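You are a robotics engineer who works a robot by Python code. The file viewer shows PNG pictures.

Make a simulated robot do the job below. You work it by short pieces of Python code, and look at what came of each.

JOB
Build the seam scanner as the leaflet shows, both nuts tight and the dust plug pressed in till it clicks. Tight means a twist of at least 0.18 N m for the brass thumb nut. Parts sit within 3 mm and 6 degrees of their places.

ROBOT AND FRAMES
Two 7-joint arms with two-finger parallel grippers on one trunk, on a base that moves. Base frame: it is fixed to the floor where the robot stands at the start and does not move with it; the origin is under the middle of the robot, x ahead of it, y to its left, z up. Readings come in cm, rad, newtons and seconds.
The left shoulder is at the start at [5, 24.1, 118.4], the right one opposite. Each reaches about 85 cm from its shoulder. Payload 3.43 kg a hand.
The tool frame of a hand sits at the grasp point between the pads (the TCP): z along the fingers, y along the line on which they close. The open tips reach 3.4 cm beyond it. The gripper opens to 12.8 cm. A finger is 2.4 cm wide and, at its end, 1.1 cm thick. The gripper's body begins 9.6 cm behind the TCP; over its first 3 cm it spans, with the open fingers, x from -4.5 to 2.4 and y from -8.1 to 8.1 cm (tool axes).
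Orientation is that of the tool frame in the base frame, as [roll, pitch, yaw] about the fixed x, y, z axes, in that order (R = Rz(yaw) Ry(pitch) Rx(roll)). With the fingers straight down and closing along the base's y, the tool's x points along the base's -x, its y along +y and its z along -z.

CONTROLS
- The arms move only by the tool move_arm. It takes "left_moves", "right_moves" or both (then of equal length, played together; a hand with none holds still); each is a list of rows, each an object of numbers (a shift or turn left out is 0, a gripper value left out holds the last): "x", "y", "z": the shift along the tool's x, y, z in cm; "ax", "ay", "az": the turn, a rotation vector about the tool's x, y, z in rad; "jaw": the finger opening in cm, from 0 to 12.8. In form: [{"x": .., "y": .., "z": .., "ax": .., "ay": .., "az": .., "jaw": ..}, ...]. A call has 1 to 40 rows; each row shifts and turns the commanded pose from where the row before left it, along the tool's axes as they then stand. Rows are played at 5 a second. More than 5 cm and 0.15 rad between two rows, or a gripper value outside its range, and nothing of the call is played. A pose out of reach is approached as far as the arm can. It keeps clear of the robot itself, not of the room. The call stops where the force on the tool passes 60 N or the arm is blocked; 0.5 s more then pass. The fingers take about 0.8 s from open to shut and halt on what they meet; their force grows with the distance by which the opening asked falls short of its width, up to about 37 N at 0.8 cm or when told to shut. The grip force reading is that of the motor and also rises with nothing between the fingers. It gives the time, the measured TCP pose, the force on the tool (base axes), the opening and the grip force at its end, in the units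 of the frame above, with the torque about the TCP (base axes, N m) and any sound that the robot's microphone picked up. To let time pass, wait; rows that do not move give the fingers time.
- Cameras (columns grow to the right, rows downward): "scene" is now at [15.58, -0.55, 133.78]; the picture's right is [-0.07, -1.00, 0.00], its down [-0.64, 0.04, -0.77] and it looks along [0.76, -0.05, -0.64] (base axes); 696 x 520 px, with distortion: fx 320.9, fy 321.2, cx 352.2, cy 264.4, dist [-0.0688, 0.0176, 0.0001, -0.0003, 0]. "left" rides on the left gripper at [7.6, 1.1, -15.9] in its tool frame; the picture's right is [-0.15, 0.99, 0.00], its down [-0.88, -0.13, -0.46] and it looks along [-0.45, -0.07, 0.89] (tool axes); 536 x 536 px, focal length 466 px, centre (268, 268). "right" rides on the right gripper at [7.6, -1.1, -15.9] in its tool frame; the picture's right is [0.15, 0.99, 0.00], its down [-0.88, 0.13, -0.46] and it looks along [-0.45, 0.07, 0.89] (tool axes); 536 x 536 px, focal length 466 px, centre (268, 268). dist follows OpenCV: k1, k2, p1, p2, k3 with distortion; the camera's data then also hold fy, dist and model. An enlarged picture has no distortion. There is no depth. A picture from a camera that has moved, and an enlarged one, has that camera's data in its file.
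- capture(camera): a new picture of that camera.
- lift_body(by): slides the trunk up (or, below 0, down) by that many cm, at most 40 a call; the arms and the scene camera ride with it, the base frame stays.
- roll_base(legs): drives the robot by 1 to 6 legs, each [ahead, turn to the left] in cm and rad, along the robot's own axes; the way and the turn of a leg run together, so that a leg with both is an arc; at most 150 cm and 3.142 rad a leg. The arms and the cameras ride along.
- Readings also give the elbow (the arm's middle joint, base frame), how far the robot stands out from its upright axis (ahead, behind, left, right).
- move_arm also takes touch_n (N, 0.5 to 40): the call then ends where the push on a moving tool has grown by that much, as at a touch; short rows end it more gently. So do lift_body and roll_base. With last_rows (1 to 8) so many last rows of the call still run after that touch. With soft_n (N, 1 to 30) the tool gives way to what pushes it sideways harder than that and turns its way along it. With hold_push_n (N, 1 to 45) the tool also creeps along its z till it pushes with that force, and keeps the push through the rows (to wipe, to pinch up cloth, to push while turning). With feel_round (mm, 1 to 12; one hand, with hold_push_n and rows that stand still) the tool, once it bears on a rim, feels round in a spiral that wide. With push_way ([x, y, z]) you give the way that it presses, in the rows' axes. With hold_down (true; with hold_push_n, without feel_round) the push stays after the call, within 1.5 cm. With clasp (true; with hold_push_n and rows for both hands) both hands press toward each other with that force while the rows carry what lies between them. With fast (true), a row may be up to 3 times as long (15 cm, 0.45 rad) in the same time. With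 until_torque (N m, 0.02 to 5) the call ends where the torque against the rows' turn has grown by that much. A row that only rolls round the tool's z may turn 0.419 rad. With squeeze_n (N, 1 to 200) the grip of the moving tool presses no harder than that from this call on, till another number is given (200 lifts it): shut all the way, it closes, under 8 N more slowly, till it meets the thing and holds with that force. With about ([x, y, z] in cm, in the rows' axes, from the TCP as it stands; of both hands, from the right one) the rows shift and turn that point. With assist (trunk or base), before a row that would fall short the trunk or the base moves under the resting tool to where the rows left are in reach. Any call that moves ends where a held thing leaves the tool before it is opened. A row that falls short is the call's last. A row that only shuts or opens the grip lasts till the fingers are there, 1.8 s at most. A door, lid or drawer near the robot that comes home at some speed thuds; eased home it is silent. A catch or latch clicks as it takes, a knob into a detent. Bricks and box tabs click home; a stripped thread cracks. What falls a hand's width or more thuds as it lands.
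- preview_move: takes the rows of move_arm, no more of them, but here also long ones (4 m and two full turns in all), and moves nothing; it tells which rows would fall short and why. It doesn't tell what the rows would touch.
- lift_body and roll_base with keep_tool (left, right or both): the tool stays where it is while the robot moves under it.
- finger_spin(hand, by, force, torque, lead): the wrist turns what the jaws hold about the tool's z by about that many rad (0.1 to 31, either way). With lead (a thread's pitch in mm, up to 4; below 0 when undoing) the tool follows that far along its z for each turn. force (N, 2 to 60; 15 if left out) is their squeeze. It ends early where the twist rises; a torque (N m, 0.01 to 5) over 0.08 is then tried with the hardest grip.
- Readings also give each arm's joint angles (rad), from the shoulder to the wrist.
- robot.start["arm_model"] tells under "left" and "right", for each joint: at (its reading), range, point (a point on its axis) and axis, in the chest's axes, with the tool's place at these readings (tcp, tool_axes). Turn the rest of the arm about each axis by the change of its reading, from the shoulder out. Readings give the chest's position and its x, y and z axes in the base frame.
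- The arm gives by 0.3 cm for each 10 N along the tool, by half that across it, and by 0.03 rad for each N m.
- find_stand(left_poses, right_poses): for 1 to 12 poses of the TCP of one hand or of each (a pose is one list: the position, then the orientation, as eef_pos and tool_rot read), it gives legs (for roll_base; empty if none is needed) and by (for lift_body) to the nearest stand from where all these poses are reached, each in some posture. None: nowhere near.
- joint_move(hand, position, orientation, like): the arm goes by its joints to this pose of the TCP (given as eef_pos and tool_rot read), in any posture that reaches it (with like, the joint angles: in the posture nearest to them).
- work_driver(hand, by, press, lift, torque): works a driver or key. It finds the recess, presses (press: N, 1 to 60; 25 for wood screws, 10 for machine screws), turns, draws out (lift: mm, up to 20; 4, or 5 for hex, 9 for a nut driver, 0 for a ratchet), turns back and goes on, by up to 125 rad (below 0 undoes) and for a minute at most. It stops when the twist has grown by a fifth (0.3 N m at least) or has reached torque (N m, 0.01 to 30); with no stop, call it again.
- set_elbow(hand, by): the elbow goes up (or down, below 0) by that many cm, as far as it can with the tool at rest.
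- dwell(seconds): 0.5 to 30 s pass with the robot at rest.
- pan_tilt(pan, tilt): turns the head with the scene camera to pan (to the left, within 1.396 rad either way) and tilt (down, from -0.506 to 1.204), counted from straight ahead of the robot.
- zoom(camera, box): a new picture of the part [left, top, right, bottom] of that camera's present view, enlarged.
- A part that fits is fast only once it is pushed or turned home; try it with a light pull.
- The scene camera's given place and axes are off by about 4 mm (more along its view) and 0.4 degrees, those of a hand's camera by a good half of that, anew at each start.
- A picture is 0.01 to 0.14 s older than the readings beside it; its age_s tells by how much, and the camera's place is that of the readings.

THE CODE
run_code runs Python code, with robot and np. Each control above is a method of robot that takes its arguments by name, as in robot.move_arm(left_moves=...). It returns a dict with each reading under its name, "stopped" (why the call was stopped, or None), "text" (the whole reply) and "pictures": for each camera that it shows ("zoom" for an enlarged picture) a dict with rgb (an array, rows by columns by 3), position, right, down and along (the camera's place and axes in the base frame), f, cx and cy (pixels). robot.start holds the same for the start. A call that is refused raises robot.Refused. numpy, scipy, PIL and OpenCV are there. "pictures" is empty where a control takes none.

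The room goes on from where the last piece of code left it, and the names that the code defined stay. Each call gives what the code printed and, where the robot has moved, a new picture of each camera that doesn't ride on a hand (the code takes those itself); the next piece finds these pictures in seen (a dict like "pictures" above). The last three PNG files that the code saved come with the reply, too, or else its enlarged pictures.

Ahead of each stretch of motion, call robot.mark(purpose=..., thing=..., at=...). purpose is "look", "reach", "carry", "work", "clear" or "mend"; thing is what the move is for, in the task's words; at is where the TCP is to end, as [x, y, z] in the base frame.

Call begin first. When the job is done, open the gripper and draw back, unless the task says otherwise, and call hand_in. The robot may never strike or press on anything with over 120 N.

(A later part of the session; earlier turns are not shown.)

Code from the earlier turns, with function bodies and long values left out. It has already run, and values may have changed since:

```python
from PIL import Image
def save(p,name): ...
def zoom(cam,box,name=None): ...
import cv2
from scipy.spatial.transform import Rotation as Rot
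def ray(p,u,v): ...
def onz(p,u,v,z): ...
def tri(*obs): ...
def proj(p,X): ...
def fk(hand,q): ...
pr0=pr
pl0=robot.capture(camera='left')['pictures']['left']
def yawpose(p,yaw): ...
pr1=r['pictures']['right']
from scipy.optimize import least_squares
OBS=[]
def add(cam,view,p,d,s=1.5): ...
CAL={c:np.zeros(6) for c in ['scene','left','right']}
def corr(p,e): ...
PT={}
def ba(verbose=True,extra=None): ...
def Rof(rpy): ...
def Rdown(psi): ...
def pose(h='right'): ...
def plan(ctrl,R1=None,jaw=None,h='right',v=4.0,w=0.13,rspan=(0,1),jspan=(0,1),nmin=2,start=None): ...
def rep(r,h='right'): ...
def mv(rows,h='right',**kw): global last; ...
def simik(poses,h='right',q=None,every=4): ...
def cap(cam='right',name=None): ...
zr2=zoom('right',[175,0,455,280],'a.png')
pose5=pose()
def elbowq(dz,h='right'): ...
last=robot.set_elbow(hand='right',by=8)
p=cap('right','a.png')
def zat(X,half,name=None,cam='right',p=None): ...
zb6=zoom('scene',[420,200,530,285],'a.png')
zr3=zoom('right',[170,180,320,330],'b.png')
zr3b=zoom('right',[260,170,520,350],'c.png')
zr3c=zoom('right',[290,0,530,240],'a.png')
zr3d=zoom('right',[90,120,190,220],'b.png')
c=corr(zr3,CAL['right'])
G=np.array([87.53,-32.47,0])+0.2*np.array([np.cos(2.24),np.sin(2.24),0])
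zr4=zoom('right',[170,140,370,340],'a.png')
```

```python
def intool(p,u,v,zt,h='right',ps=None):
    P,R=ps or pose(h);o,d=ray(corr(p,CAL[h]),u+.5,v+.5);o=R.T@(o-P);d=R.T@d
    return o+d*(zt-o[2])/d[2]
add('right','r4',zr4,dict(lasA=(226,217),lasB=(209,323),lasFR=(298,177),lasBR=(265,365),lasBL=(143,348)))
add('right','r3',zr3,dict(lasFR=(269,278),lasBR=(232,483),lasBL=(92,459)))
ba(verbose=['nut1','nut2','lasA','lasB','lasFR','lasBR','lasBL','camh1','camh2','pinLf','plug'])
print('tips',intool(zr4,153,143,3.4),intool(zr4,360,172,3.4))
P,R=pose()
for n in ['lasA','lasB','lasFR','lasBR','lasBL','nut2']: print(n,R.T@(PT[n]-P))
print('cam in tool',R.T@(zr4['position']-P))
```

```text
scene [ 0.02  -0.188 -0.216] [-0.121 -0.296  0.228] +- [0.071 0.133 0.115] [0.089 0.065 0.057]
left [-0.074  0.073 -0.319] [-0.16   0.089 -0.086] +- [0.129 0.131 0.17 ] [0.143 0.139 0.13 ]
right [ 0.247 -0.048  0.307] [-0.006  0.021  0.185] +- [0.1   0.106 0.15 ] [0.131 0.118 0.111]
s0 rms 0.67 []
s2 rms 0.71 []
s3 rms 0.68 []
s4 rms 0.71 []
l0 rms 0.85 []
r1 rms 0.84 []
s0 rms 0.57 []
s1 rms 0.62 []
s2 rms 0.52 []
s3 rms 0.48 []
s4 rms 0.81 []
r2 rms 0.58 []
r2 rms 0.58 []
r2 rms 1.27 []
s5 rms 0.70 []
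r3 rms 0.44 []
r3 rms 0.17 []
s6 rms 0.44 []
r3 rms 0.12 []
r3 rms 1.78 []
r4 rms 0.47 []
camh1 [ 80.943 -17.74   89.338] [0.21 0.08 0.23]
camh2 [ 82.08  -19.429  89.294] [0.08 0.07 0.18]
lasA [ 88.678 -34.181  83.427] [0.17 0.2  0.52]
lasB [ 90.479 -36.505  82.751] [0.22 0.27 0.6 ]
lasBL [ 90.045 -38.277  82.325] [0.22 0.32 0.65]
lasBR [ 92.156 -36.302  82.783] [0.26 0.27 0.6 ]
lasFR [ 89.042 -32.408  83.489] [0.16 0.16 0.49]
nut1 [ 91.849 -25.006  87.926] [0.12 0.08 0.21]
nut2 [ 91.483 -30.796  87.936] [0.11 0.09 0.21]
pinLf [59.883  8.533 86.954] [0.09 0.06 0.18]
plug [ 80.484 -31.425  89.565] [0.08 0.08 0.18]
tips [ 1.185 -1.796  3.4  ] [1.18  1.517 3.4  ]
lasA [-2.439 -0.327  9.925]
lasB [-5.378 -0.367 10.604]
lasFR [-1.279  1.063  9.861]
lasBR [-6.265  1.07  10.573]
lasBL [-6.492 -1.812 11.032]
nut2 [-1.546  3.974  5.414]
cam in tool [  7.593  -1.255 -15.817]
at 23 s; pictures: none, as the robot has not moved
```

```python
OBS[:]=[o for o in OBS if not(o[1]=='r3' and o[3].startswith('las'))]
for n in ['lasA','lasB','lasFR','lasBR','lasBL']: PT.pop(n,None)
ba(verbose=['nut1','nut2','camh1','camh2','pinLf','plug'])
c=corr(zr4,CAL['right'])
for n,uv in dict(lasA=(226,217),lasB=(209,323),lasFR=(298,177),lasBR=(265,365),lasBL=(143,348)).items(): print(n,onz(c,uv[0]+.5,uv[1]+.5,89.3),intool(zr4,*uv,4.05))
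c=corr(zr3,CAL['right'])
for n,uv in dict(A=(186,320),B=(167,434)).items(): print('before',n,onz(c,uv[0]+.5,uv[1]+.5,89.3))
print('nut2 pred',proj(corr(zr4,CAL['right']),PT['nut2']))
z=zoom('right',[170,140,370,340],'a.png');p=cap('right','b.png');zoom('scene',[420,200,530,285],'c.png')
print(np.abs(z['rgb'].astype(float)-zr4['rgb']).mean(), z['position'],zr4['position'])
print('plug pred',proj(corr(p,CAL['right']),PT['plug']))
```

```text
scene [ 0.019 -0.185 -0.213] [-0.122 -0.293  0.231] +- [0.071 0.133 0.115] [0.089 0.066 0.057]
left [-0.074  0.073 -0.317] [-0.159  0.087 -0.083] +- [0.129 0.131 0.17 ] [0.143 0.139 0.13 ]
right [ 0.249 -0.044  0.311] [0.002 0.016 0.191] +- [0.1   0.106 0.15 ] [0.132 0.119 0.111]
s0 rms 0.67 []
s2 rms 0.71 []
s3 rms 0.68 []
s4 rms 0.71 []
l0 rms 0.85 []
r1 rms 0.84 []
s0 rms 0.57 []
s1 rms 0.62 []
s2 rms 0.52 []
s3 rms 0.48 []
s4 rms 0.81 []
r2 rms 0.59 []
r2 rms 0.58 []
r2 rms 1.27 []
s5 rms 0.70 []
r3 rms 0.63 []
r3 rms 0.14 []
s6 rms 0.45 []
r3 rms 0.11 []
r3 rms 1.75 []
camh1 [ 80.939 -17.743  89.336] [0.21 0.08 0.23]
camh2 [ 82.072 -19.432  89.294] [0.08 0.07 0.18]
nut1 [ 91.835 -25.008  87.929] [0.12 0.08 0.21]
nut2 [ 91.467 -30.796  87.94 ] [0.11 0.09 0.21]
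pinLf [59.884  8.531 86.949] [0.09 0.06 0.18]
plug [ 80.475 -31.424  89.566] [0.08 0.08 0.18]
lasA [ 87.126 -32.473  89.3  ] [-0.142 -0.478  4.05 ]
lasB [ 88.35  -34.065  89.3  ] [-2.148 -0.514  4.05 ]
lasFR [ 87.431 -31.117  89.3  ] [0.728 0.606 4.05 ]
lasBR [ 89.628 -33.92   89.3  ] [-2.832  0.576  4.05 ]
lasBL [ 87.904 -35.259  89.3  ] [-2.803 -1.606  4.05 ]
before A [ 86.843 -31.66   89.3  ]
before B [ 88.056 -33.221  89.3  ]
nut2 pred [456.843 292.64 ]
6.107650878072325 [ 81.69 -26.89 109.16] [ 81.69 -26.89 109.16]
plug pred [155.26  89.95]
at 23 s; pictures: a.png, b.png, c.png
```

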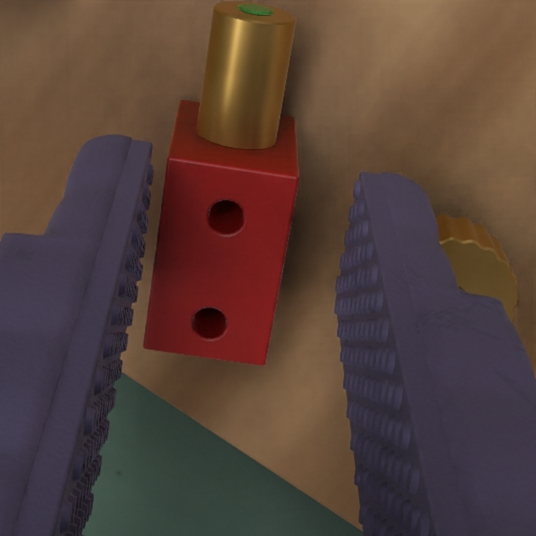

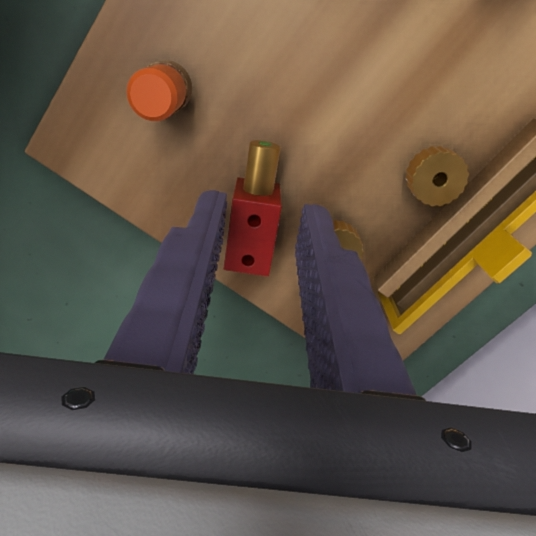

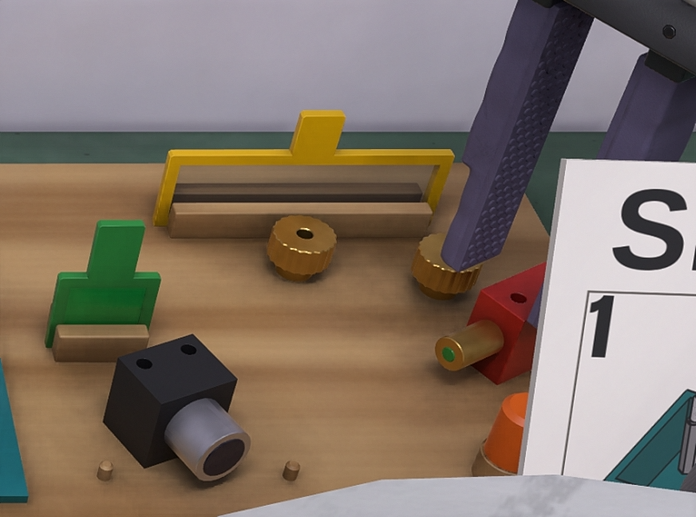

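```python
print('scene pred lasA',proj(corr(zb6,CAL['scene']),[87.126,-32.473,89.3]),'seen (519,297)')
PAIRS=[]
def Bof(p):
    B=np.array([p['right'],p['down'],p['along']]).T;U,_,Vt=np.linalg.svd(B);return U@Vt
def pair(P,R,p): PAIRS.append((R.T@(np.array(p['position'])-np.array(P)),R.T@Bof(p)))
pair([26.16,-15.8,116.56],Rof([3.141,0.001,-3.141]),pr0)
pair([39.64,2.3,116.58],Rof([3.141,0,-2.032]),pr1)
pair(*pose5,zr2)
pair([85.61,-27.96,95.41],Rof([-3.133,0,2.279]),zr3)
pair(*pose(),zr4)
for t,B in PAIRS: print(t,Rot.from_matrix(B@PAIRS[0][1].T).as_rotvec()*1000)
zr4b=zoom('right',[366,130,536,340],'a.png');zr4c=zoom('right',[110,45,210,145],'b.png')
```

```text
scene pred lasA [523.31 298.95] seen (519,297)
[  7.665  -1.006 -15.848] [0. 0. 0.]
[  7.614  -1.05  -15.831] [-0.899 -2.11  -1.111]
[  7.588  -0.966 -15.874] [-0.663 -1.521 -1.587]
[  7.831  -0.947 -15.722] [-1.327 -1.117  1.126]
[  7.593  -1.255 -15.817] [-0.134 -0.571  0.134]
at 23 s; pictures: a.png, b.png
```

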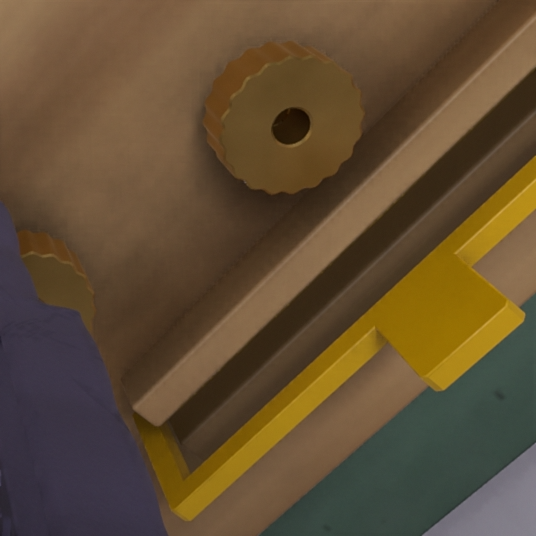

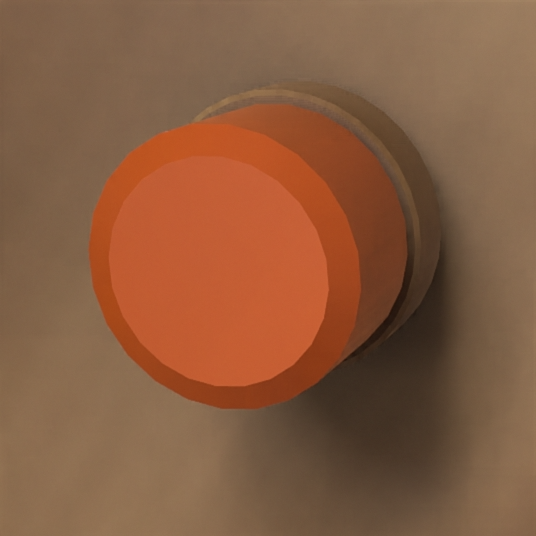

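```python
TC={'right':np.array([7.62,-1.09,-15.87]),'left':np.array([7.62,1.12,-15.9])}
BC={'right':Rot.from_matrix([b for t,b in PAIRS]).mean().as_matrix()}
BC['left']=Rof(robot.start['left_tool_rot']).T@Bof(pl0)
print(BC['right'].T)
def pose_of(p,h='right'):
    R=Bof(p)@BC[h].T;return np.array(p['position'])-R@TC[h],R
def pose(h='right'): return pose_of(cap(h),h)
def intool(p,u,v,zt,h='right',cal=None):
    P,R=pose_of(p,h);o,d=ray(corr(p,CAL[h] if cal is None else cal),u+.5,v+.5);o=R.T@(o-P);d=R.T@d
    return o+d*(zt-o[2])/d[2]
def mv(rows,h='right',**kw):
    global last
    last=robot.move_arm(**{h+'_moves':rows},**kw);rep(last,h);after(h);return last
def after(h='right'):
    p=cap(h);P,R=pose_of(p,h);print('   camTCP',P,'psi %.3f'%np.arctan2(R[1,0],R[0,0]),'zax',R[:2,2])
    if h=='right': pair(last['right_eef_pos'],Rof(last['right_tool_rot']),p)
add('right','r4',zr4b,dict(nut1=(291,126)));add('right','r4',zr4c,dict(plug=(219,271)),s=3)
def extra(X,C):
    a=intool(zr4,153,143,3.4,cal=C['right']);b=intool(zr4,360,172,3.4,cal=C['right'])
    return np.array([(a[1]+b[1])/2/0.03,(a[0]-b[0])/0.04,((a[0]+b[0])/2-1.2)/0.1])
ba(verbose=['nut1','nut2','camh1','camh2','pinLf','pinLb','plug'],extra=extra)
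c=corr(zr4,CAL['right']);A=onz(c,226.5,217.5,89.3);B=onz(c,209.5,323.5,89.3);print(A,B,pose()[0],intool(zr4,153,143,3.4),intool(zr4,360,172,3.4))
psi=2.232;G=(A+B)/2+0.2*np.array([np.cos(psi),np.sin(psi),0]);G[2]=0
robot.mark(purpose='reach',thing='red laser module',at=list(G+[0,0,90.75]))
mv(plan([G+[0,0,93.4],G+[0,0,93.0],G+[0,0,90.75]],Rdown(psi),v=0.7),touch_n=6)
zr5=zoom('right',[170,120,370,320],'a.png')
```

```text
[[ 0.147  0.989  0.001]
 [-0.88   0.131 -0.457]
 [-0.452  0.066  0.89 ]]
scene [ 0.021 -0.181 -0.227] [-0.141 -0.237  0.283] +- [0.069 0.129 0.11 ] [0.085 0.059 0.051]
left [-0.096  0.072 -0.31 ] [-0.153  0.063 -0.041] +- [0.127 0.129 0.167] [0.142 0.138 0.128]
right [ 0.23  -0.099  0.302] [-0.041 -0.016  0.25 ] +- [0.049 0.087 0.147] [0.125 0.106 0.094]
s0 rms 0.65 []
s2 rms 0.71 []
s3 rms 0.70 []
s4 rms 0.73 []
l0 rms 0.85 []
r1 rms 0.86 []
s0 rms 0.59 []
s1 rms 0.52 []
s2 rms 0.51 []
s3 rms 0.47 []
s4 rms 0.96 [('plug', [4.1, 1.9])]
r2 rms 0.59 []
r2 rms 0.59 []
r2 rms 1.29 []
s5 rms 0.70 []
r3 rms 0.65 []
r3 rms 0.50 []
s6 rms 0.43 []
r3 rms 0.39 []
r3 rms 1.83 []
r4 rms 0.17 []
r4 rms 3.55 []
camh1 [ 80.89  -17.825  89.327] [0.2  0.06 0.22]
camh2 [ 82.046 -19.511  89.27 ] [0.06 0.05 0.17]
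nut1 [ 91.84  -25.119  87.875] [0.09 0.06 0.19]
nut2 [ 91.466 -30.913  87.887] [0.09 0.07 0.19]
pinLb [61.872  8.773 86.924] [0.09 0.05 0.18]
pinLf [59.884  8.48  86.935] [0.08 0.05 0.18]
plug [ 80.446 -31.574  89.506] [0.05 0.06 0.17]
[ 87.075 -32.464  89.3  ] [ 88.297 -34.057  89.3  ] [ 87.285 -32.185  93.293] [ 1.223 -1.653  3.4  ] [1.215 1.668 3.4  ]
t 24.6 stop: None | pos [ 87.65 -32.96  90.86] psi 2.226 zax [-0.001 -0.002] F [0.1, 0.2, 0.3] M [0.03, -0.02, 0.03] gap 3.19 gf 0.1 
   elbow [62.75, -36.19, 130.99] q [0.386, 1.93, -1.332, 1.223, -0.794, 0.93, -2.04] chest z 122.61
    {"right joints allow a turn about the tool's z of": [5.934, -1.047]}
   camTCP [ 87.555 -32.941  90.787] psi 2.226 zax [-0.    -0.002]
at 25 s; pictures: scene, a.png
```

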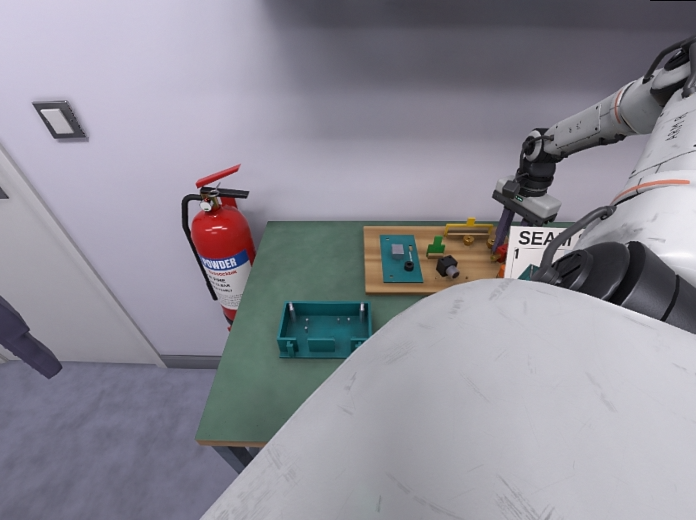

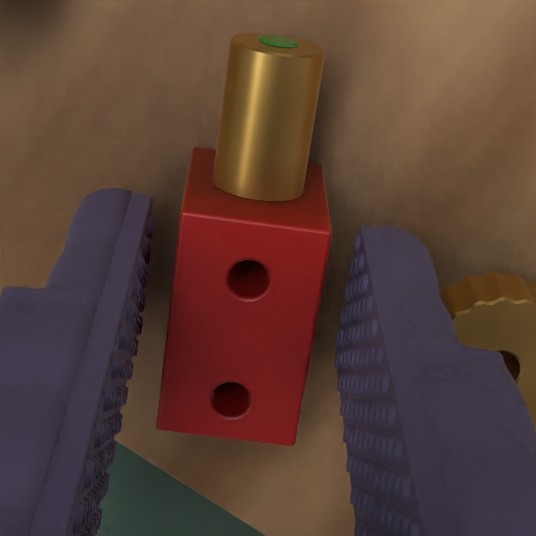

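```python
add('right','r5',zr5,dict(lasA=(248.5,280),lasB=(230.5,400),lasFR=(330,232),lasBR=(296,445),lasBL=(157,428)))
for n in ['lasA','lasB','lasFR','lasBR','lasBL']: print(n,tri(*[(corr(o[2],CAL['right']),o[4]+.5,o[5]+.5) for o in OBS if o[3]==n]))
mv([{'jaw':0}])
zr6=zoom('right',[170,120,370,320],'a.png')
```

```text
lasA (array([ 87.478, -32.861,  87.725]), [0.062, 0.062])
lasB (array([ 89.436, -35.29 ,  85.869]), [0.048, 0.048])
lasFR (array([ 86.933, -30.736,  90.728]), [0.068, 0.068])
lasBR (array([ 90.319, -34.528,  87.421]), [0.071, 0.071])
lasBL (array([ 89.478, -37.499,  84.047]), [0.04, 0.04])
t 25.4 stop: None | pos [ 87.65 -32.97  90.84] psi 2.226 zax [-0.001 -0.002] F [-0.8, 0.0, 0.0] M [-0.01, -0.02, 0.01] gap 2.13 gf 36.6 
   elbow [62.75, -36.19, 130.99] q [0.384, 1.93, -1.332, 1.223, -0.794, 0.93, -2.04] chest z 122.6
    {'left_mean force': [0.03, -0.24, -0.03], 'right_mean force': [0.06, 0.03, -0.35], "right joints allow a turn about the tool's z of": [5.934, -1.047]}
   camTCP [ 87.557 -32.957  90.77 ] psi 2.226 zax [-0.    -0.002]
at 25 s; pictures: scene, a.png
```

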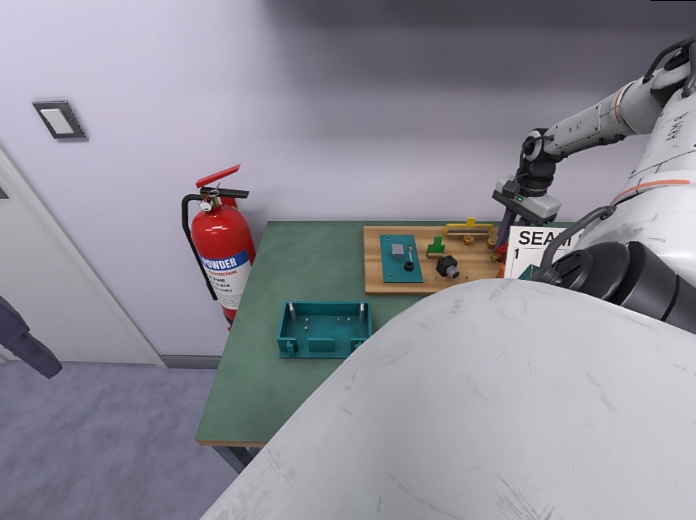

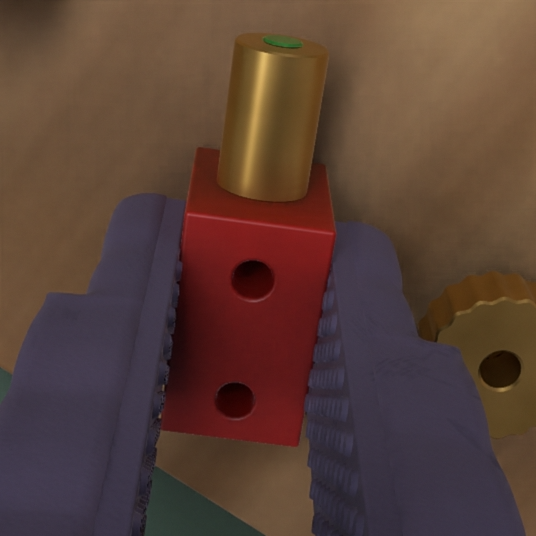

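```python
OBS[:]=[o for o in OBS if not o[3].startswith('las')]
add('right','r6',zr6,dict(nut2=(500,371)))
hA=intool(zr6,253,280.5,1.47);hB=intool(zr6,235,401,1.47);print(hA,hB,np.linalg.norm(hA-hB))
print('front top',intool(zr6,187,214,1.47),intool(zr6,334,233,1.47))
for zt in [4.7,4.9,5.1]: print('front bottom',intool(zr6,197,148,zt),intool(zr6,326,166,zt))
HP=0.154;U=np.array([np.cos(HP),np.sin(HP),0]);V=np.array([-np.sin(HP),np.cos(HP),0]);Z=np.array([0,0,1.])
Rh=Rdown(HP+np.pi)
T=(PT['pinLb']+PT['pinLf'])/2-Rh@((hA+hB)/2);T[2]=0;print(T)
robot.mark(purpose='carry',thing='red laser module',at=list(T+90.4*Z))
P=pose()[0]
rows=plan([[P[0],P[1],100],[80,-6,102],T+102*Z,T+97.5*Z],Rh,rspan=(.1,.9));simik(plan.poses)
mv(rows)
p=cap('right','a.png');zr7=zoom('right',[60,20,400,360],'b.png');zh7=zoom('scene',[262,255,402,360],'c.png')
```

```text
[0.81 0.01 1.47] [-1.199  0.013  1.47 ] 2.0085964107770624
front top [ 1.685 -1.065  1.47 ] [1.702 1.061 1.47 ]
front bottom [ 1.721 -1.073  4.7  ] [1.724 1.093 4.7  ]
front bottom [ 1.663 -1.075  4.9  ] [1.666 1.112 4.9  ]
front bottom [ 1.605 -1.077  5.1  ] [1.608 1.132 5.1  ]
[60.688  8.585  0.   ]
0 [ 87.5 -32.9  92.1] [ 0.38  1.96 -1.31  1.25 -0.8   0.95 -2.03] elb [ 62.6 -36.3 132. ] err 0.0000
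4 [ 84.8 -23.1 100.5] [ 0.28  2.13 -0.96  1.51 -0.91  1.08 -1.88] elb [ 60.6 -35.2 137.3] err 0.0000
8 [ 79.2  -8.6 101.7] [ 0.03  2.06 -0.43  1.7  -1.09  1.16 -1.79] elb [ 63.1 -31.4 136.6] err 0.0000
12 [ 68.5   2.7 102. ] [-0.38  2.16  0.1   1.91 -1.12  1.12 -1.71] elb [ 64.3 -24.4 138. ] err 0.0000
16 [60.7  8.6 97.5] [-0.69  2.37  0.32  1.97 -1.12  0.9  -1.53] elb [ 63.6 -15.4 139. ] err 0.0000
t 29.3 stop: None | pos [60.49  8.5  97.53] psi -2.985 zax [0.008 0.007] F [-0.1, 0.1, 0.0] M [0.0, -0.01, 0.0] gap 2.13 gf 36.8 
   elbow [64.37, -16.08, 137.91] q [-0.7, 2.323, 0.368, 1.99, -1.185, 0.949, -1.491] chest z 122.57
    {"right joints allow a turn about the tool's z of": [4.538, -1.571]}
   camTCP [60.569  8.524 97.648] psi -2.984 zax [0.006 0.006]
at 29 s; pictures: scene, a.png, b.png, c.png
```

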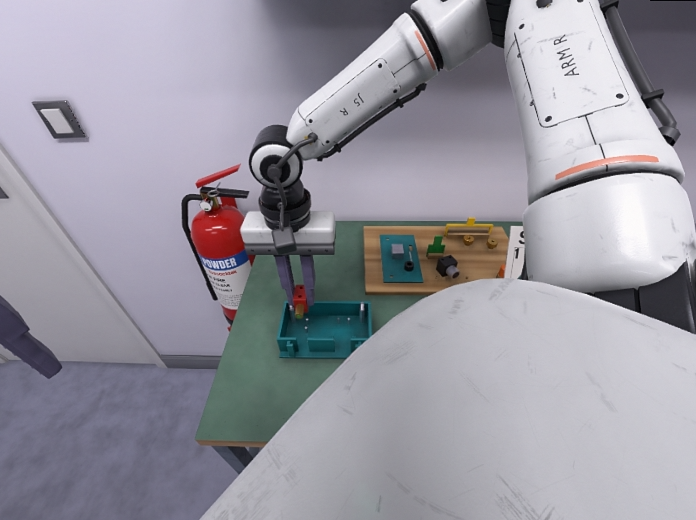

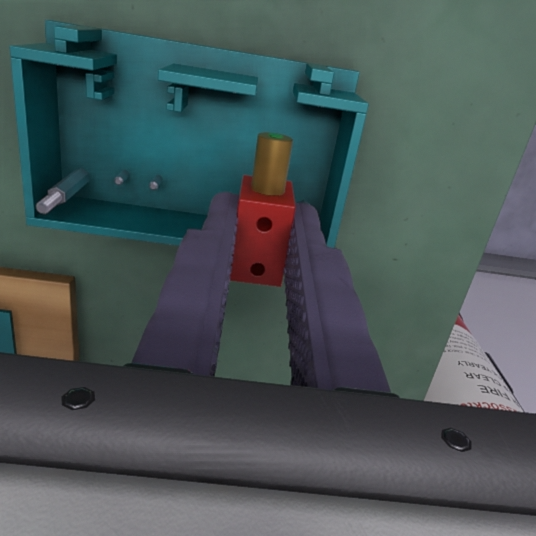

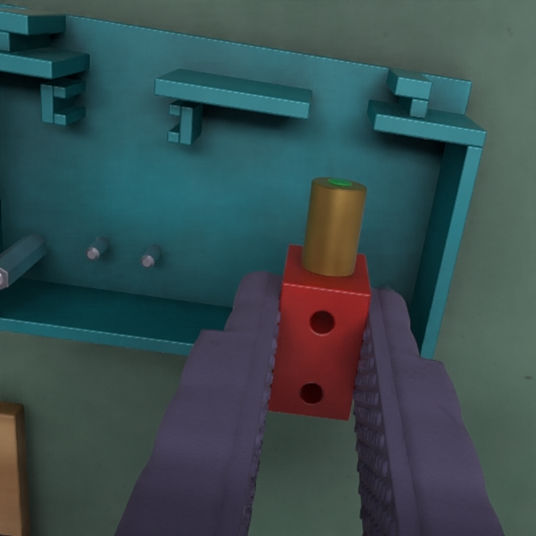

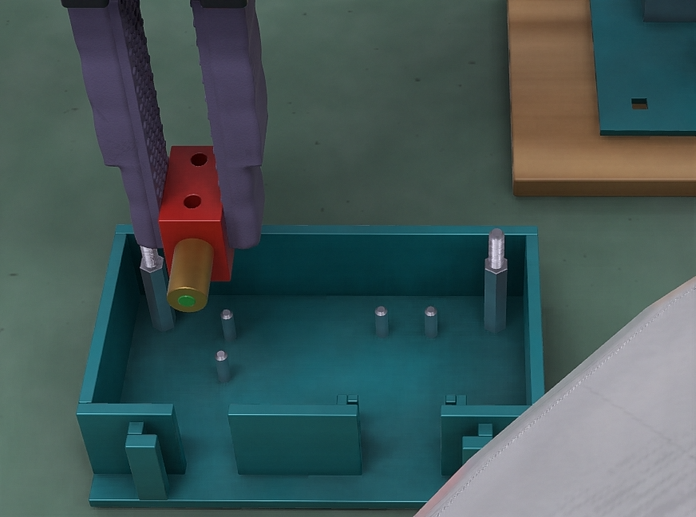

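```python
zr7b=zoom('right',[170,120,370,320],'a.png');zr7c=zoom('right',[0,10,220,230],'b.png')
add('right','r7',zr7,dict(pinR1=(148.5,260.5),pinR2=(93,253),wallFL=(485,131),baseFL=(471,81),midL=(309,103),midR=(156,81),lwR=(377,114),rwL=(53,64)))
add('scene','s7',zh7,dict(pinLb=(226,313),pinLf=(221.5,354),pinR1=(381,310),pinR2=(431,310),studR=(497,233),wallFL=(78,417),baseFL=(89,501),midL=(229,416),midR=(358,417),lwR=(173,416),wallBR=(538,226),hA7=(192,201.5),hB7=(199,159.5)))
add('right','r7',zr7b,dict(hA7=(253,280.5),hB7=(235,401)))
ba(verbose=['pinLf','pinLb','pinR1','pinR2','hA7','hB7','studL','baseFL'],extra=extra)
P,R=pose()
for n in ['hA7','hB7','pinLf','pinLb','studL']: print(n,R.T@(PT[n]-P))
print(np.mean([t for t,b in PAIRS],0),np.std([t for t,b in PAIRS],0))
```

```text
scene [ 0.032 -0.196 -0.206] [-0.149 -0.239  0.287] +- [0.067 0.127 0.108] [0.083 0.058 0.049]
left [-0.099  0.072 -0.294] [-0.164  0.057 -0.046] +- [0.127 0.129 0.165] [0.141 0.137 0.127]
right [ 0.25  -0.091  0.288] [-0.033 -0.056  0.226] +- [0.046 0.082 0.146] [0.112 0.097 0.089]
s0 rms 0.70 []
s2 rms 0.71 []
s3 rms 0.72 []
s4 rms 0.68 []
l0 rms 0.83 []
r1 rms 0.84 []
s0 rms 0.57 []
s1 rms 0.50 []
s2 rms 0.51 []
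s3 rms 0.46 []
s4 rms 1.04 [('plug', [4.1, 2.0])]
r2 rms 0.86 []
r2 rms 0.59 []
r2 rms 1.33 []
s5 rms 0.67 []
r3 rms 0.68 []
r3 rms 0.50 []
s6 rms 0.41 []
r3 rms 0.53 []
r3 rms 1.71 []
r4 rms 0.10 []
r4 rms 3.52 []
r6 rms 0.14 []
r7 rms 0.68 []
s7 rms 0.79 []
r7 rms 0.29 []
baseFL [53.788 12.057 85.338] [0.07 0.05 0.18]
hA7 [59.745  8.432 96.243] [0.11 0.05 0.24]
hB7 [61.738  8.752 96.227] [0.14 0.06 0.27]
pinLb [61.888  8.767 86.92 ] [0.08 0.05 0.18]
pinLf [59.898  8.467 86.936] [0.08 0.04 0.18]
pinR1 [63.002  2.671 86.907] [0.07 0.04 0.18]
pinR2 [63.31   0.678 86.905] [0.07 0.04 0.18]
studL [62.164 11.647 91.087] [0.09 0.05 0.18]
hA7 [0.838 0.031 1.4  ]
hB7 [-1.181  0.035  1.429]
pinLf [ 0.745 -0.002 10.707]
pinLb [-1.267 -0.019 10.737]
studL [-2.02   2.802  6.588]
[  7.647  -1.082 -15.836] [0.092 0.104 0.076]
at 29 s; pictures: a.png, b.png
```

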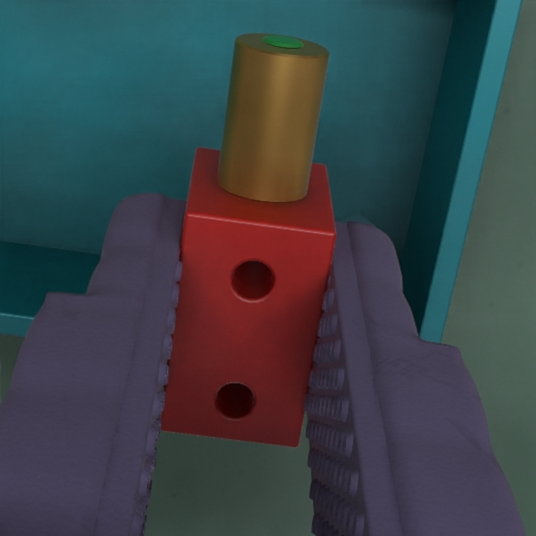

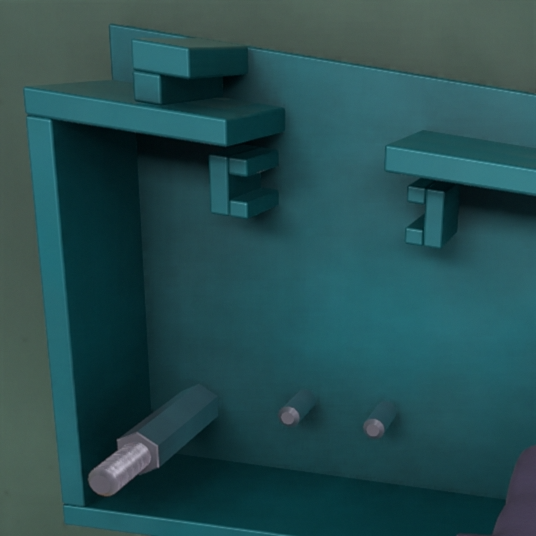

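```python
T=(PT['pinLb']+PT['pinLf'])/2-Rh@np.array([-0.18,0.02,0]);T[2]=0;print(T)
mv(plan([T+92.15*Z],Rh,v=1.5))
zh8=zoom('scene',[262,270,382,360],'a.png')
```

```text
[60.718  8.569  0.   ]
t 30.8 stop: None | pos [60.77  8.48 91.98] psi -2.984 zax [-0.     0.003] F [-0.4, 0.2, -1.4] M [0.02, -0.04, -0.02] gap 2.13 gf 37.2 
   elbow [64.97, -13.54, 135.65] q [-0.859, 2.351, 0.353, 1.953, -1.262, 0.817, -1.452] chest z 122.57
    {"right joints allow a turn about the tool's z of": [4.538, -1.571]}
   camTCP [60.682  8.401 92.043] psi -2.987 zax [-0.003  0.002]
at 31 s; pictures: scene, a.png
```

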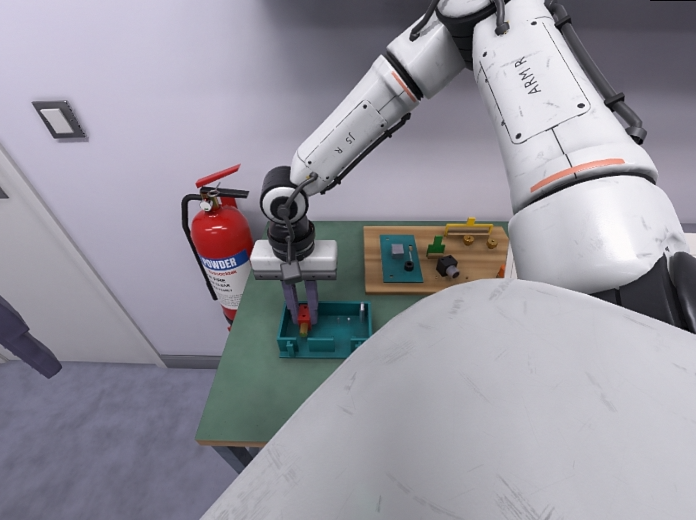

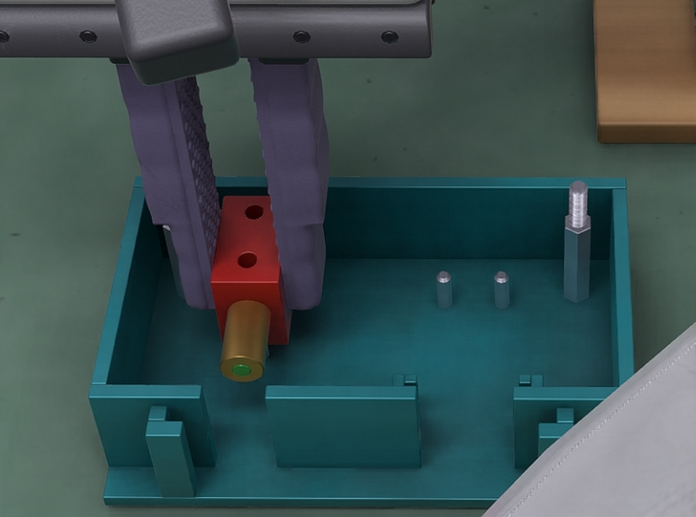

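```python
def seq(pts,R1=None,h='right',jaw=None):
    P,R=pose(h);rows=[]
    for i,p in enumerate(pts):
        d=R.T@(np.array(p)-P);R2=R if R1 is None else R1
        r=Rot.from_matrix(R.T@R2).as_rotvec()
        rows.append(dict(zip(['x','y','z','ax','ay','az'],[float(x) for x in np.r_[d,r]])));P,R=np.array(p),R2
    return rows
mv(seq([T+z*Z for z in [91.95,91.75,91.55,91.3,91.0,90.7,90.4,90.2,90.05,89.9]]),touch_n=7)
zh8=zoom('scene',[262,270,382,360],'a.png');zoom('right',[170,120,370,320],'b.png');
```

```text
t 32.2 stop: stopped in row 5 (right hand): the force on the tool changed by as much as was asked; the commanded pose now lies on the row's line, as far along as the tool got | pos [60.75  8.77 91.9 ] psi -2.984 zax [0.    0.004] F [-0.2, 0.5, 0.3] M [0.03, -0.03, 0.0] gap 2.13 gf 37.3 
   elbow [64.96, -13.29, 135.6] q [-0.871, 2.358, 0.358, 1.944, -1.26, 0.812, -1.454] chest z 122.54
    {"right joints allow a turn about the tool's z of": [4.538, -1.571], 'stopped in row 5 (right hand)': "the force on the tool changed by as much as was asked; the commanded pose now lies on the row's line, as far along as the tool got"}
   camTCP [60.699  8.658 91.915] psi -2.987 zax [-0.001  0.002]
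at 32 s; pictures: scene, a.png, b.png
```

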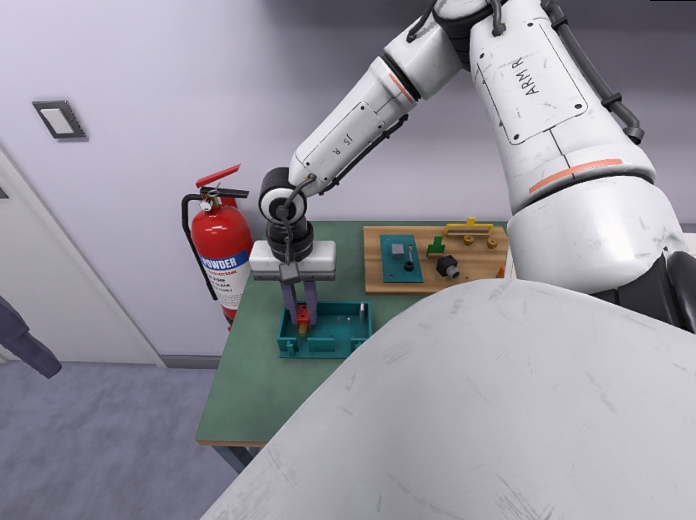

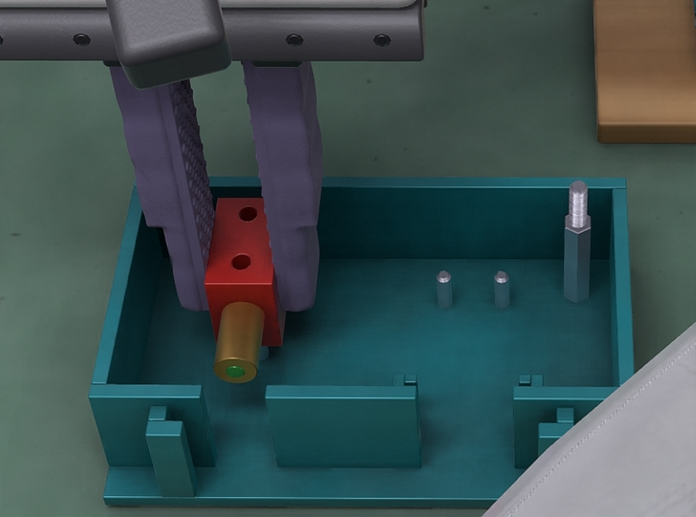

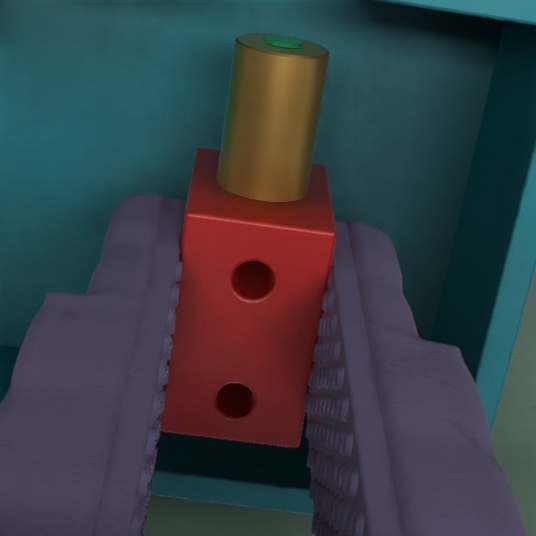

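```python
c=corr(zh8,CAL['scene']);P,R=pose()
for n,uv,ht in [('pinLf',(241,262),[0.83,0.02,1.43]),('pinLb',(248,214),[-1.19,0.02,1.43])]:
    X=PT[n].copy();X[2]=P[2]-1.43;print(n,'axis at top',proj(c,X)-.5,'hole by hand',proj(c,P+R@np.array(ht))-.5,'seen',uv)
for n in ['pinR1','pinR2','studR']: print(n,proj(c,PT[n])-.5)
def overlay(p,cam,pts,name,scale=1,lines=()):
    im=np.ascontiguousarray(cv2.resize(p['rgb'].astype(np.uint8),None,fx=scale,fy=scale,interpolation=cv2.INTER_CUBIC));c=corr(p,CAL[cam])
    for X in pts:
        u,v=proj(c,X)*scale-.5;cv2.circle(im,(int(u*16),int(v*16)),24,(255,255,0),-1,cv2.LINE_AA,4)
    for a,b in lines:
        ua=proj(c,a)*scale-.5;ub=proj(c,b)*scale-.5;cv2.line(im,tuple(int(x*16) for x in ua),tuple(int(x*16) for x in ub),(255,0,255),1,cv2.LINE_AA,4)
    Image.fromarray(im).save(name)
HN=['pinR1','pinR2','pinLf','pinLb','studL','studR','wallFL','wallFR','baseFL','baseFR','midL','midR','lwR','rwL','wallBL','wallBR']
zr8=zoom('right',[70,40,400,370]);overlay(zr8,'right',[PT[n] for n in HN],'a.png',2)
z=zoom('scene',[270,290,350,350]);overlay(z,'scene',[PT[n] for n in HN]+[PT['pinLf']-1.6*Z],'b.png',1)
```

```text
pinLf axis at top [246.184 262.312] hole by hand [243.405 262.564] seen (241, 262)
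pinLb axis at top [253.482 213.741] hole by hand [250.471 213.843] seen (248, 214)
pinR1 [443.966 276.055]
pinR2 [502.276 276.154]
studR [579.201 186.823]
at 32 s; pictures: a.png, b.png
```

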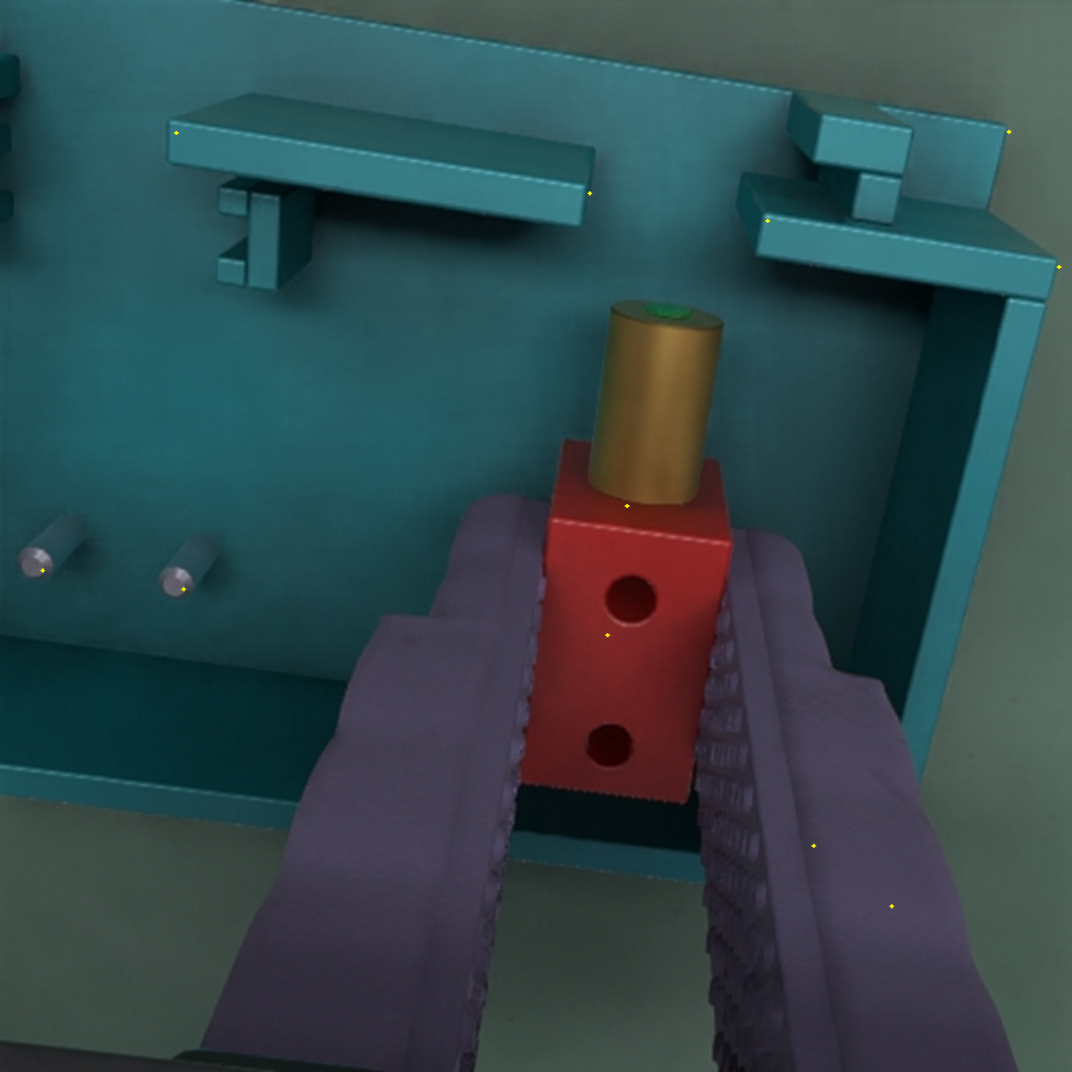

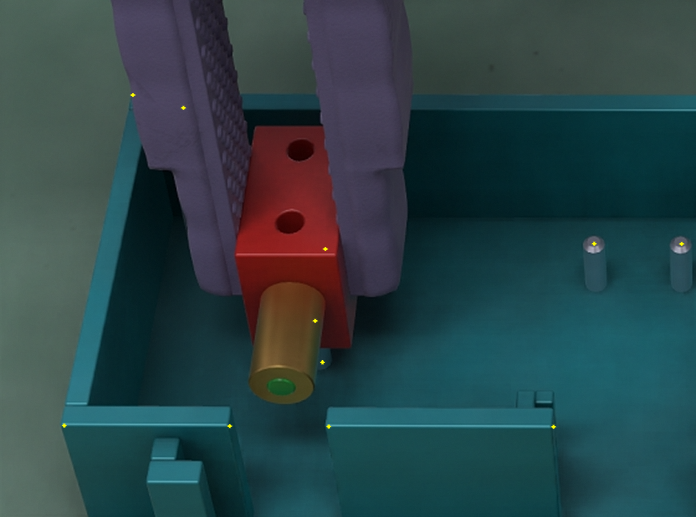

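```python
def relpose(p,d,scale=1,h='right',srot=0.0015):
    X=np.array([PT[n] for n in d]);uv=(np.array(list(d.values()))+.5)/scale;c=corr(p,CAL[h])
    f=lambda e: np.r_[(proj(corr(c,e),X)-uv).ravel()/0.7,e[3:]/srot,e[:3]/0.3]
    s=least_squares(f,np.zeros(6),x_scale=[1,1,1,.05,.05,.05]);c2=corr(c,s.x);P,R=pose_of(p,h)
    D=Bof(c2)@Bof(c).T;P2=c2['position']+D@(P-c['position']);R2=D@R
    print('relpose',P2,'d',P2-P,'psi %.3f'%np.arctan2(R2[1,0],R2[0,0]),'zax',R2[:2,2],'rms %.2f'%(0.7*np.sqrt((s.fun[:-6]**2).mean())))
    return P2,R2
P2,R2=relpose(zr8,dict(pinR1=(174,582),pinR2=(35,562),midR=(168,122),midL=(586,185),lwR=(762,215),wallFL=(1056,260),baseFL=(1006,124)),scale=2)
print('hole bottoms - pins',P2+R2@[0.83,0.02,4.85]-PT['pinLf'],P2+R2@[-1.19,0.02,4.85]-PT['pinLb'])
print(zr8['age_s'],zr8['position'],cap()['position'])
```

```text
relpose [60.768  8.754 91.861] d [ 0.069  0.095 -0.054] psi -2.984 zax [-0.     0.003] rms 0.59
hole bottoms - pins [0.045 0.188 0.075] [0.05  0.205 0.091]
0.045 [ 53.36   6.37 107.79] [ 53.36   6.37 107.79]
at 32 s; pictures: none, as the robot has not moved
```

```python
def rel(ds,h='right',rot=None):
    R=pose(h)[1];rows=[dict(zip('xyz',[float(x) for x in R.T@np.array(d,float)])) for d in ds]
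    if rot is not None: rows[0].update(dict(zip(['ax','ay','az'],[float(x) for x in R.T@np.array(rot,float)])))
    return rows
mv(rel([[-.05,-.19,0],[0,0,-.1],[0,0,-.2],[0,0,-.3],[0,0,-.3],[0,0,-.3],[0,0,-.25],[0,0,-.2],[0,0,-.15],[0,0,-.1]]),touch_n=7)
zh8=zoom('scene',[262,270,382,360],'a.png');zr8=zoom('right',[70,40,400,370]);overlay(zr8,'right',[PT[n] for n in HN],'b.png',2)
```

```text
t 34.8 stop: stopped in row 10 (right hand): the force on the tool changed by as much as was asked; the commanded pose now lies on the row's line, as far along as the tool got | pos [60.72  8.44 90.2 ] psi -2.984 zax [0.001 0.003] F [-1.1, 0.1, 0.2] M [0.0, -0.05, -0.01] gap 2.13 gf 37.1 
   elbow [65.41, -12.77, 135.07] q [-0.913, 2.367, 0.349, 1.937, -1.288, 0.773, -1.435] chest z 122.54
    {"right joints allow a turn about the tool's z of": [4.538, -1.571], 'stopped in row 10 (right hand)': "the force on the tool changed by as much as was asked; the commanded pose now lies on the row's line, as far along as the tool got"}
   camTCP [60.694  8.454 90.225] psi -2.987 zax [-0.003  0.003]
at 35 s; pictures: scene, a.png, b.png
```

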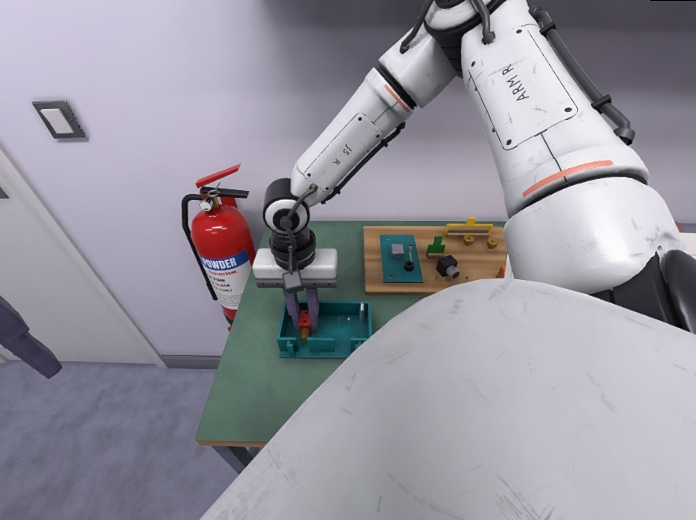

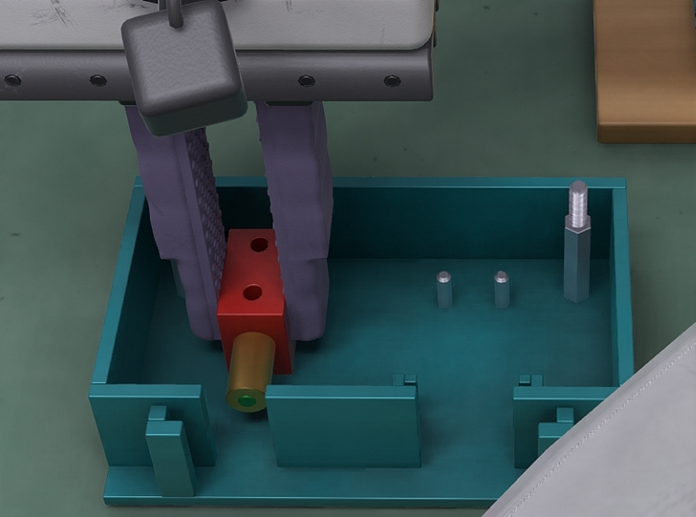

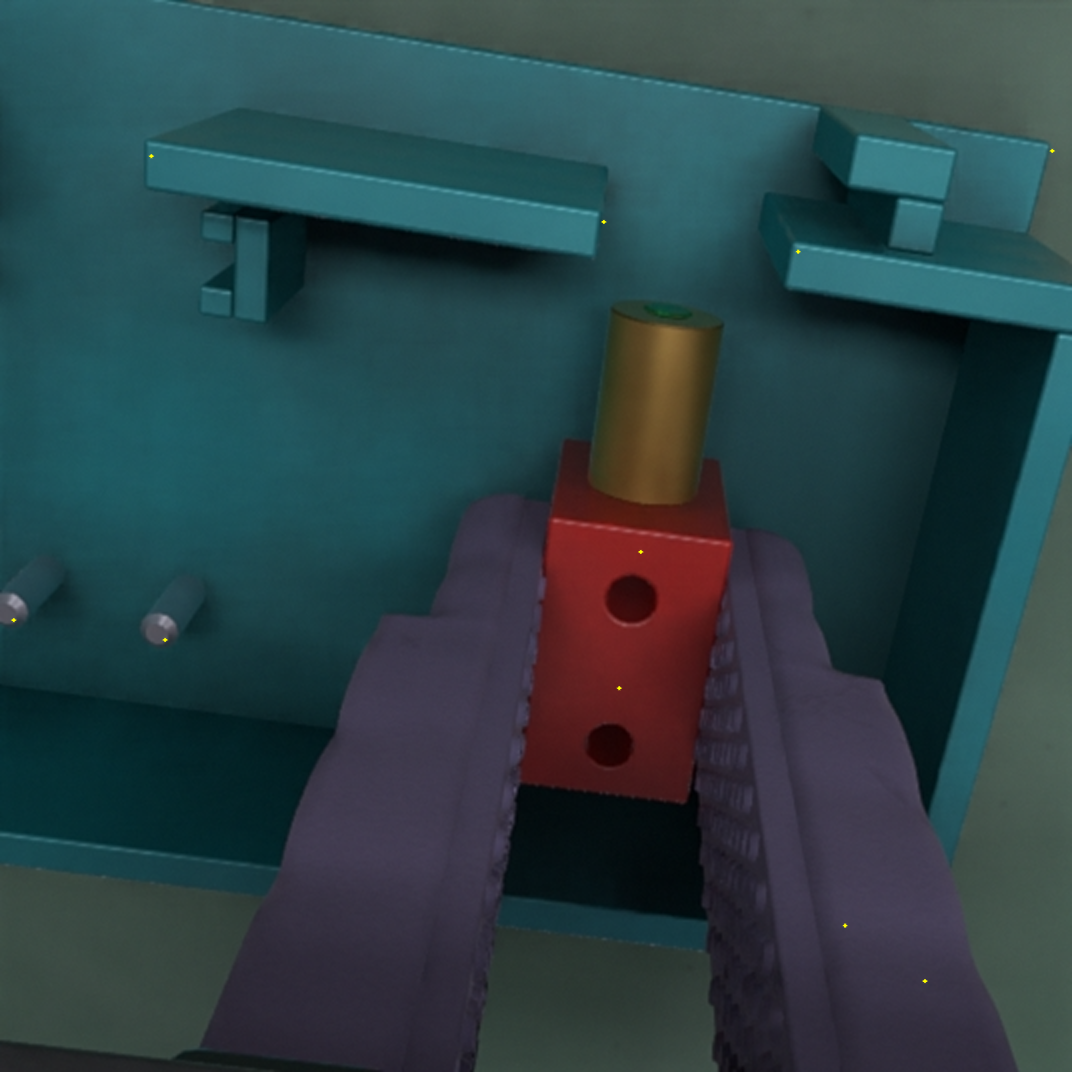

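```python
add('right','r8',zr8,{k:((u+.5)/2-.5,(v+.5)/2-.5) for k,(u,v) in dict(pinR1=(157,629),pinR2=(8,608),midR=(146,142),midL=(599,213),lwR=(795,244),baseFL=(1050,143)).items()},s=1)
robot.mark(purpose='clear',thing='red laser module',at=list(T+94*Z))
mv([{'jaw':2.9}]+rel([[0,0,.5],[0,0,1.3],[0,0,2.0]]))
psi=0.601;hm=(PT['camh1']+PT['camh2'])/2;G=hm-1.2*np.array([np.cos(psi),np.sin(psi),0]);G[2]=0
robot.mark(purpose='reach',thing='black camera module',at=list(G+90.75*Z))
rows=plan([T+100*Z,[76,-4,101],G+100*Z,G+94*Z],Rdown(psi),jaw=4.8,rspan=(.04,.92),jspan=(.15,.6),w=.145);simik(plan.poses)
mv(rows)
p=cap('right','a.png');zr9=zoom('right',[150,80,390,320],'b.png')
```

```text
t 36.5 stop: None | pos [60.66  8.55 94.02] psi -2.987 zax [ 0.001 -0.005] F [0.1, 1.0, -0.3] M [0.01, -0.02, -0.01] gap 2.9 gf 0.0 
   elbow [64.76, -14.52, 136.73] q [-0.806, 2.346, 0.361, 1.96, -1.225, 0.873, -1.473] chest z 122.55
    {"right joints allow a turn about the tool's z of": [4.538, -1.571]}
   camTCP [60.583  8.415 94.119] psi -2.987 zax [ 0.    -0.005]
0 [60.7  8.4 95.4] [-0.77  2.34  0.36  1.97 -1.2   0.91 -1.48] elb [ 64.7 -15.2 137.1] err 0.0000
4 [ 66.1   4.2 100.2] [-0.48  2.2   0.17  1.95 -1.13  1.05 -1.2 ] elb [ 64.5 -22.1 138.2] err 0.0000
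8 [ 71.4  -0.5 100.7] [-0.28  2.14 -0.08  1.88 -1.11  1.07 -0.85] elb [ 64.  -26.1 138. ] err 0.0000
12 [ 75.5  -5.7 100.7] [-0.11  2.15 -0.35  1.82 -1.04  1.04 -0.5 ] elb [ 62.8 -28.7 138.8] err 0.0000
16 [ 78.4 -12.2 100.5] [ 0.02  2.22 -0.64  1.78 -0.92  0.96 -0.18] elb [ 61.  -30.6 140.3] err 0.0000
20 [ 80.5 -19.2  95.3] [ 0.04  2.17 -0.9   1.72 -0.85  0.8   0.04] elb [ 61.6 -31.5 138.9] err 0.0000
21 [ 80.5 -19.4  94. ] [ 0.02  2.15 -0.9   1.71 -0.87  0.77  0.05] elb [ 62.2 -31.4 138.2] err 0.0000
t 41.5 stop: None | pos [ 80.54 -19.33  93.83] psi 0.595 zax [-0.003  0.   ] F [-1.1, 0.6, 0.5] M [0.04, -0.04, -0.01] gap 4.83 gf 0.2 
   elbow [62.46, -31.43, 137.76] q [0.007, 2.142, -0.901, 1.698, -0.857, 0.771, 0.044] chest z 122.56
    {"right joints allow a turn about the tool's z of": [4.014, -3.142]}
   camTCP [ 80.596 -19.288  93.844] psi 0.597 zax [-0.002 -0.   ]
at 42 s; pictures: scene, a.png, b.png
```

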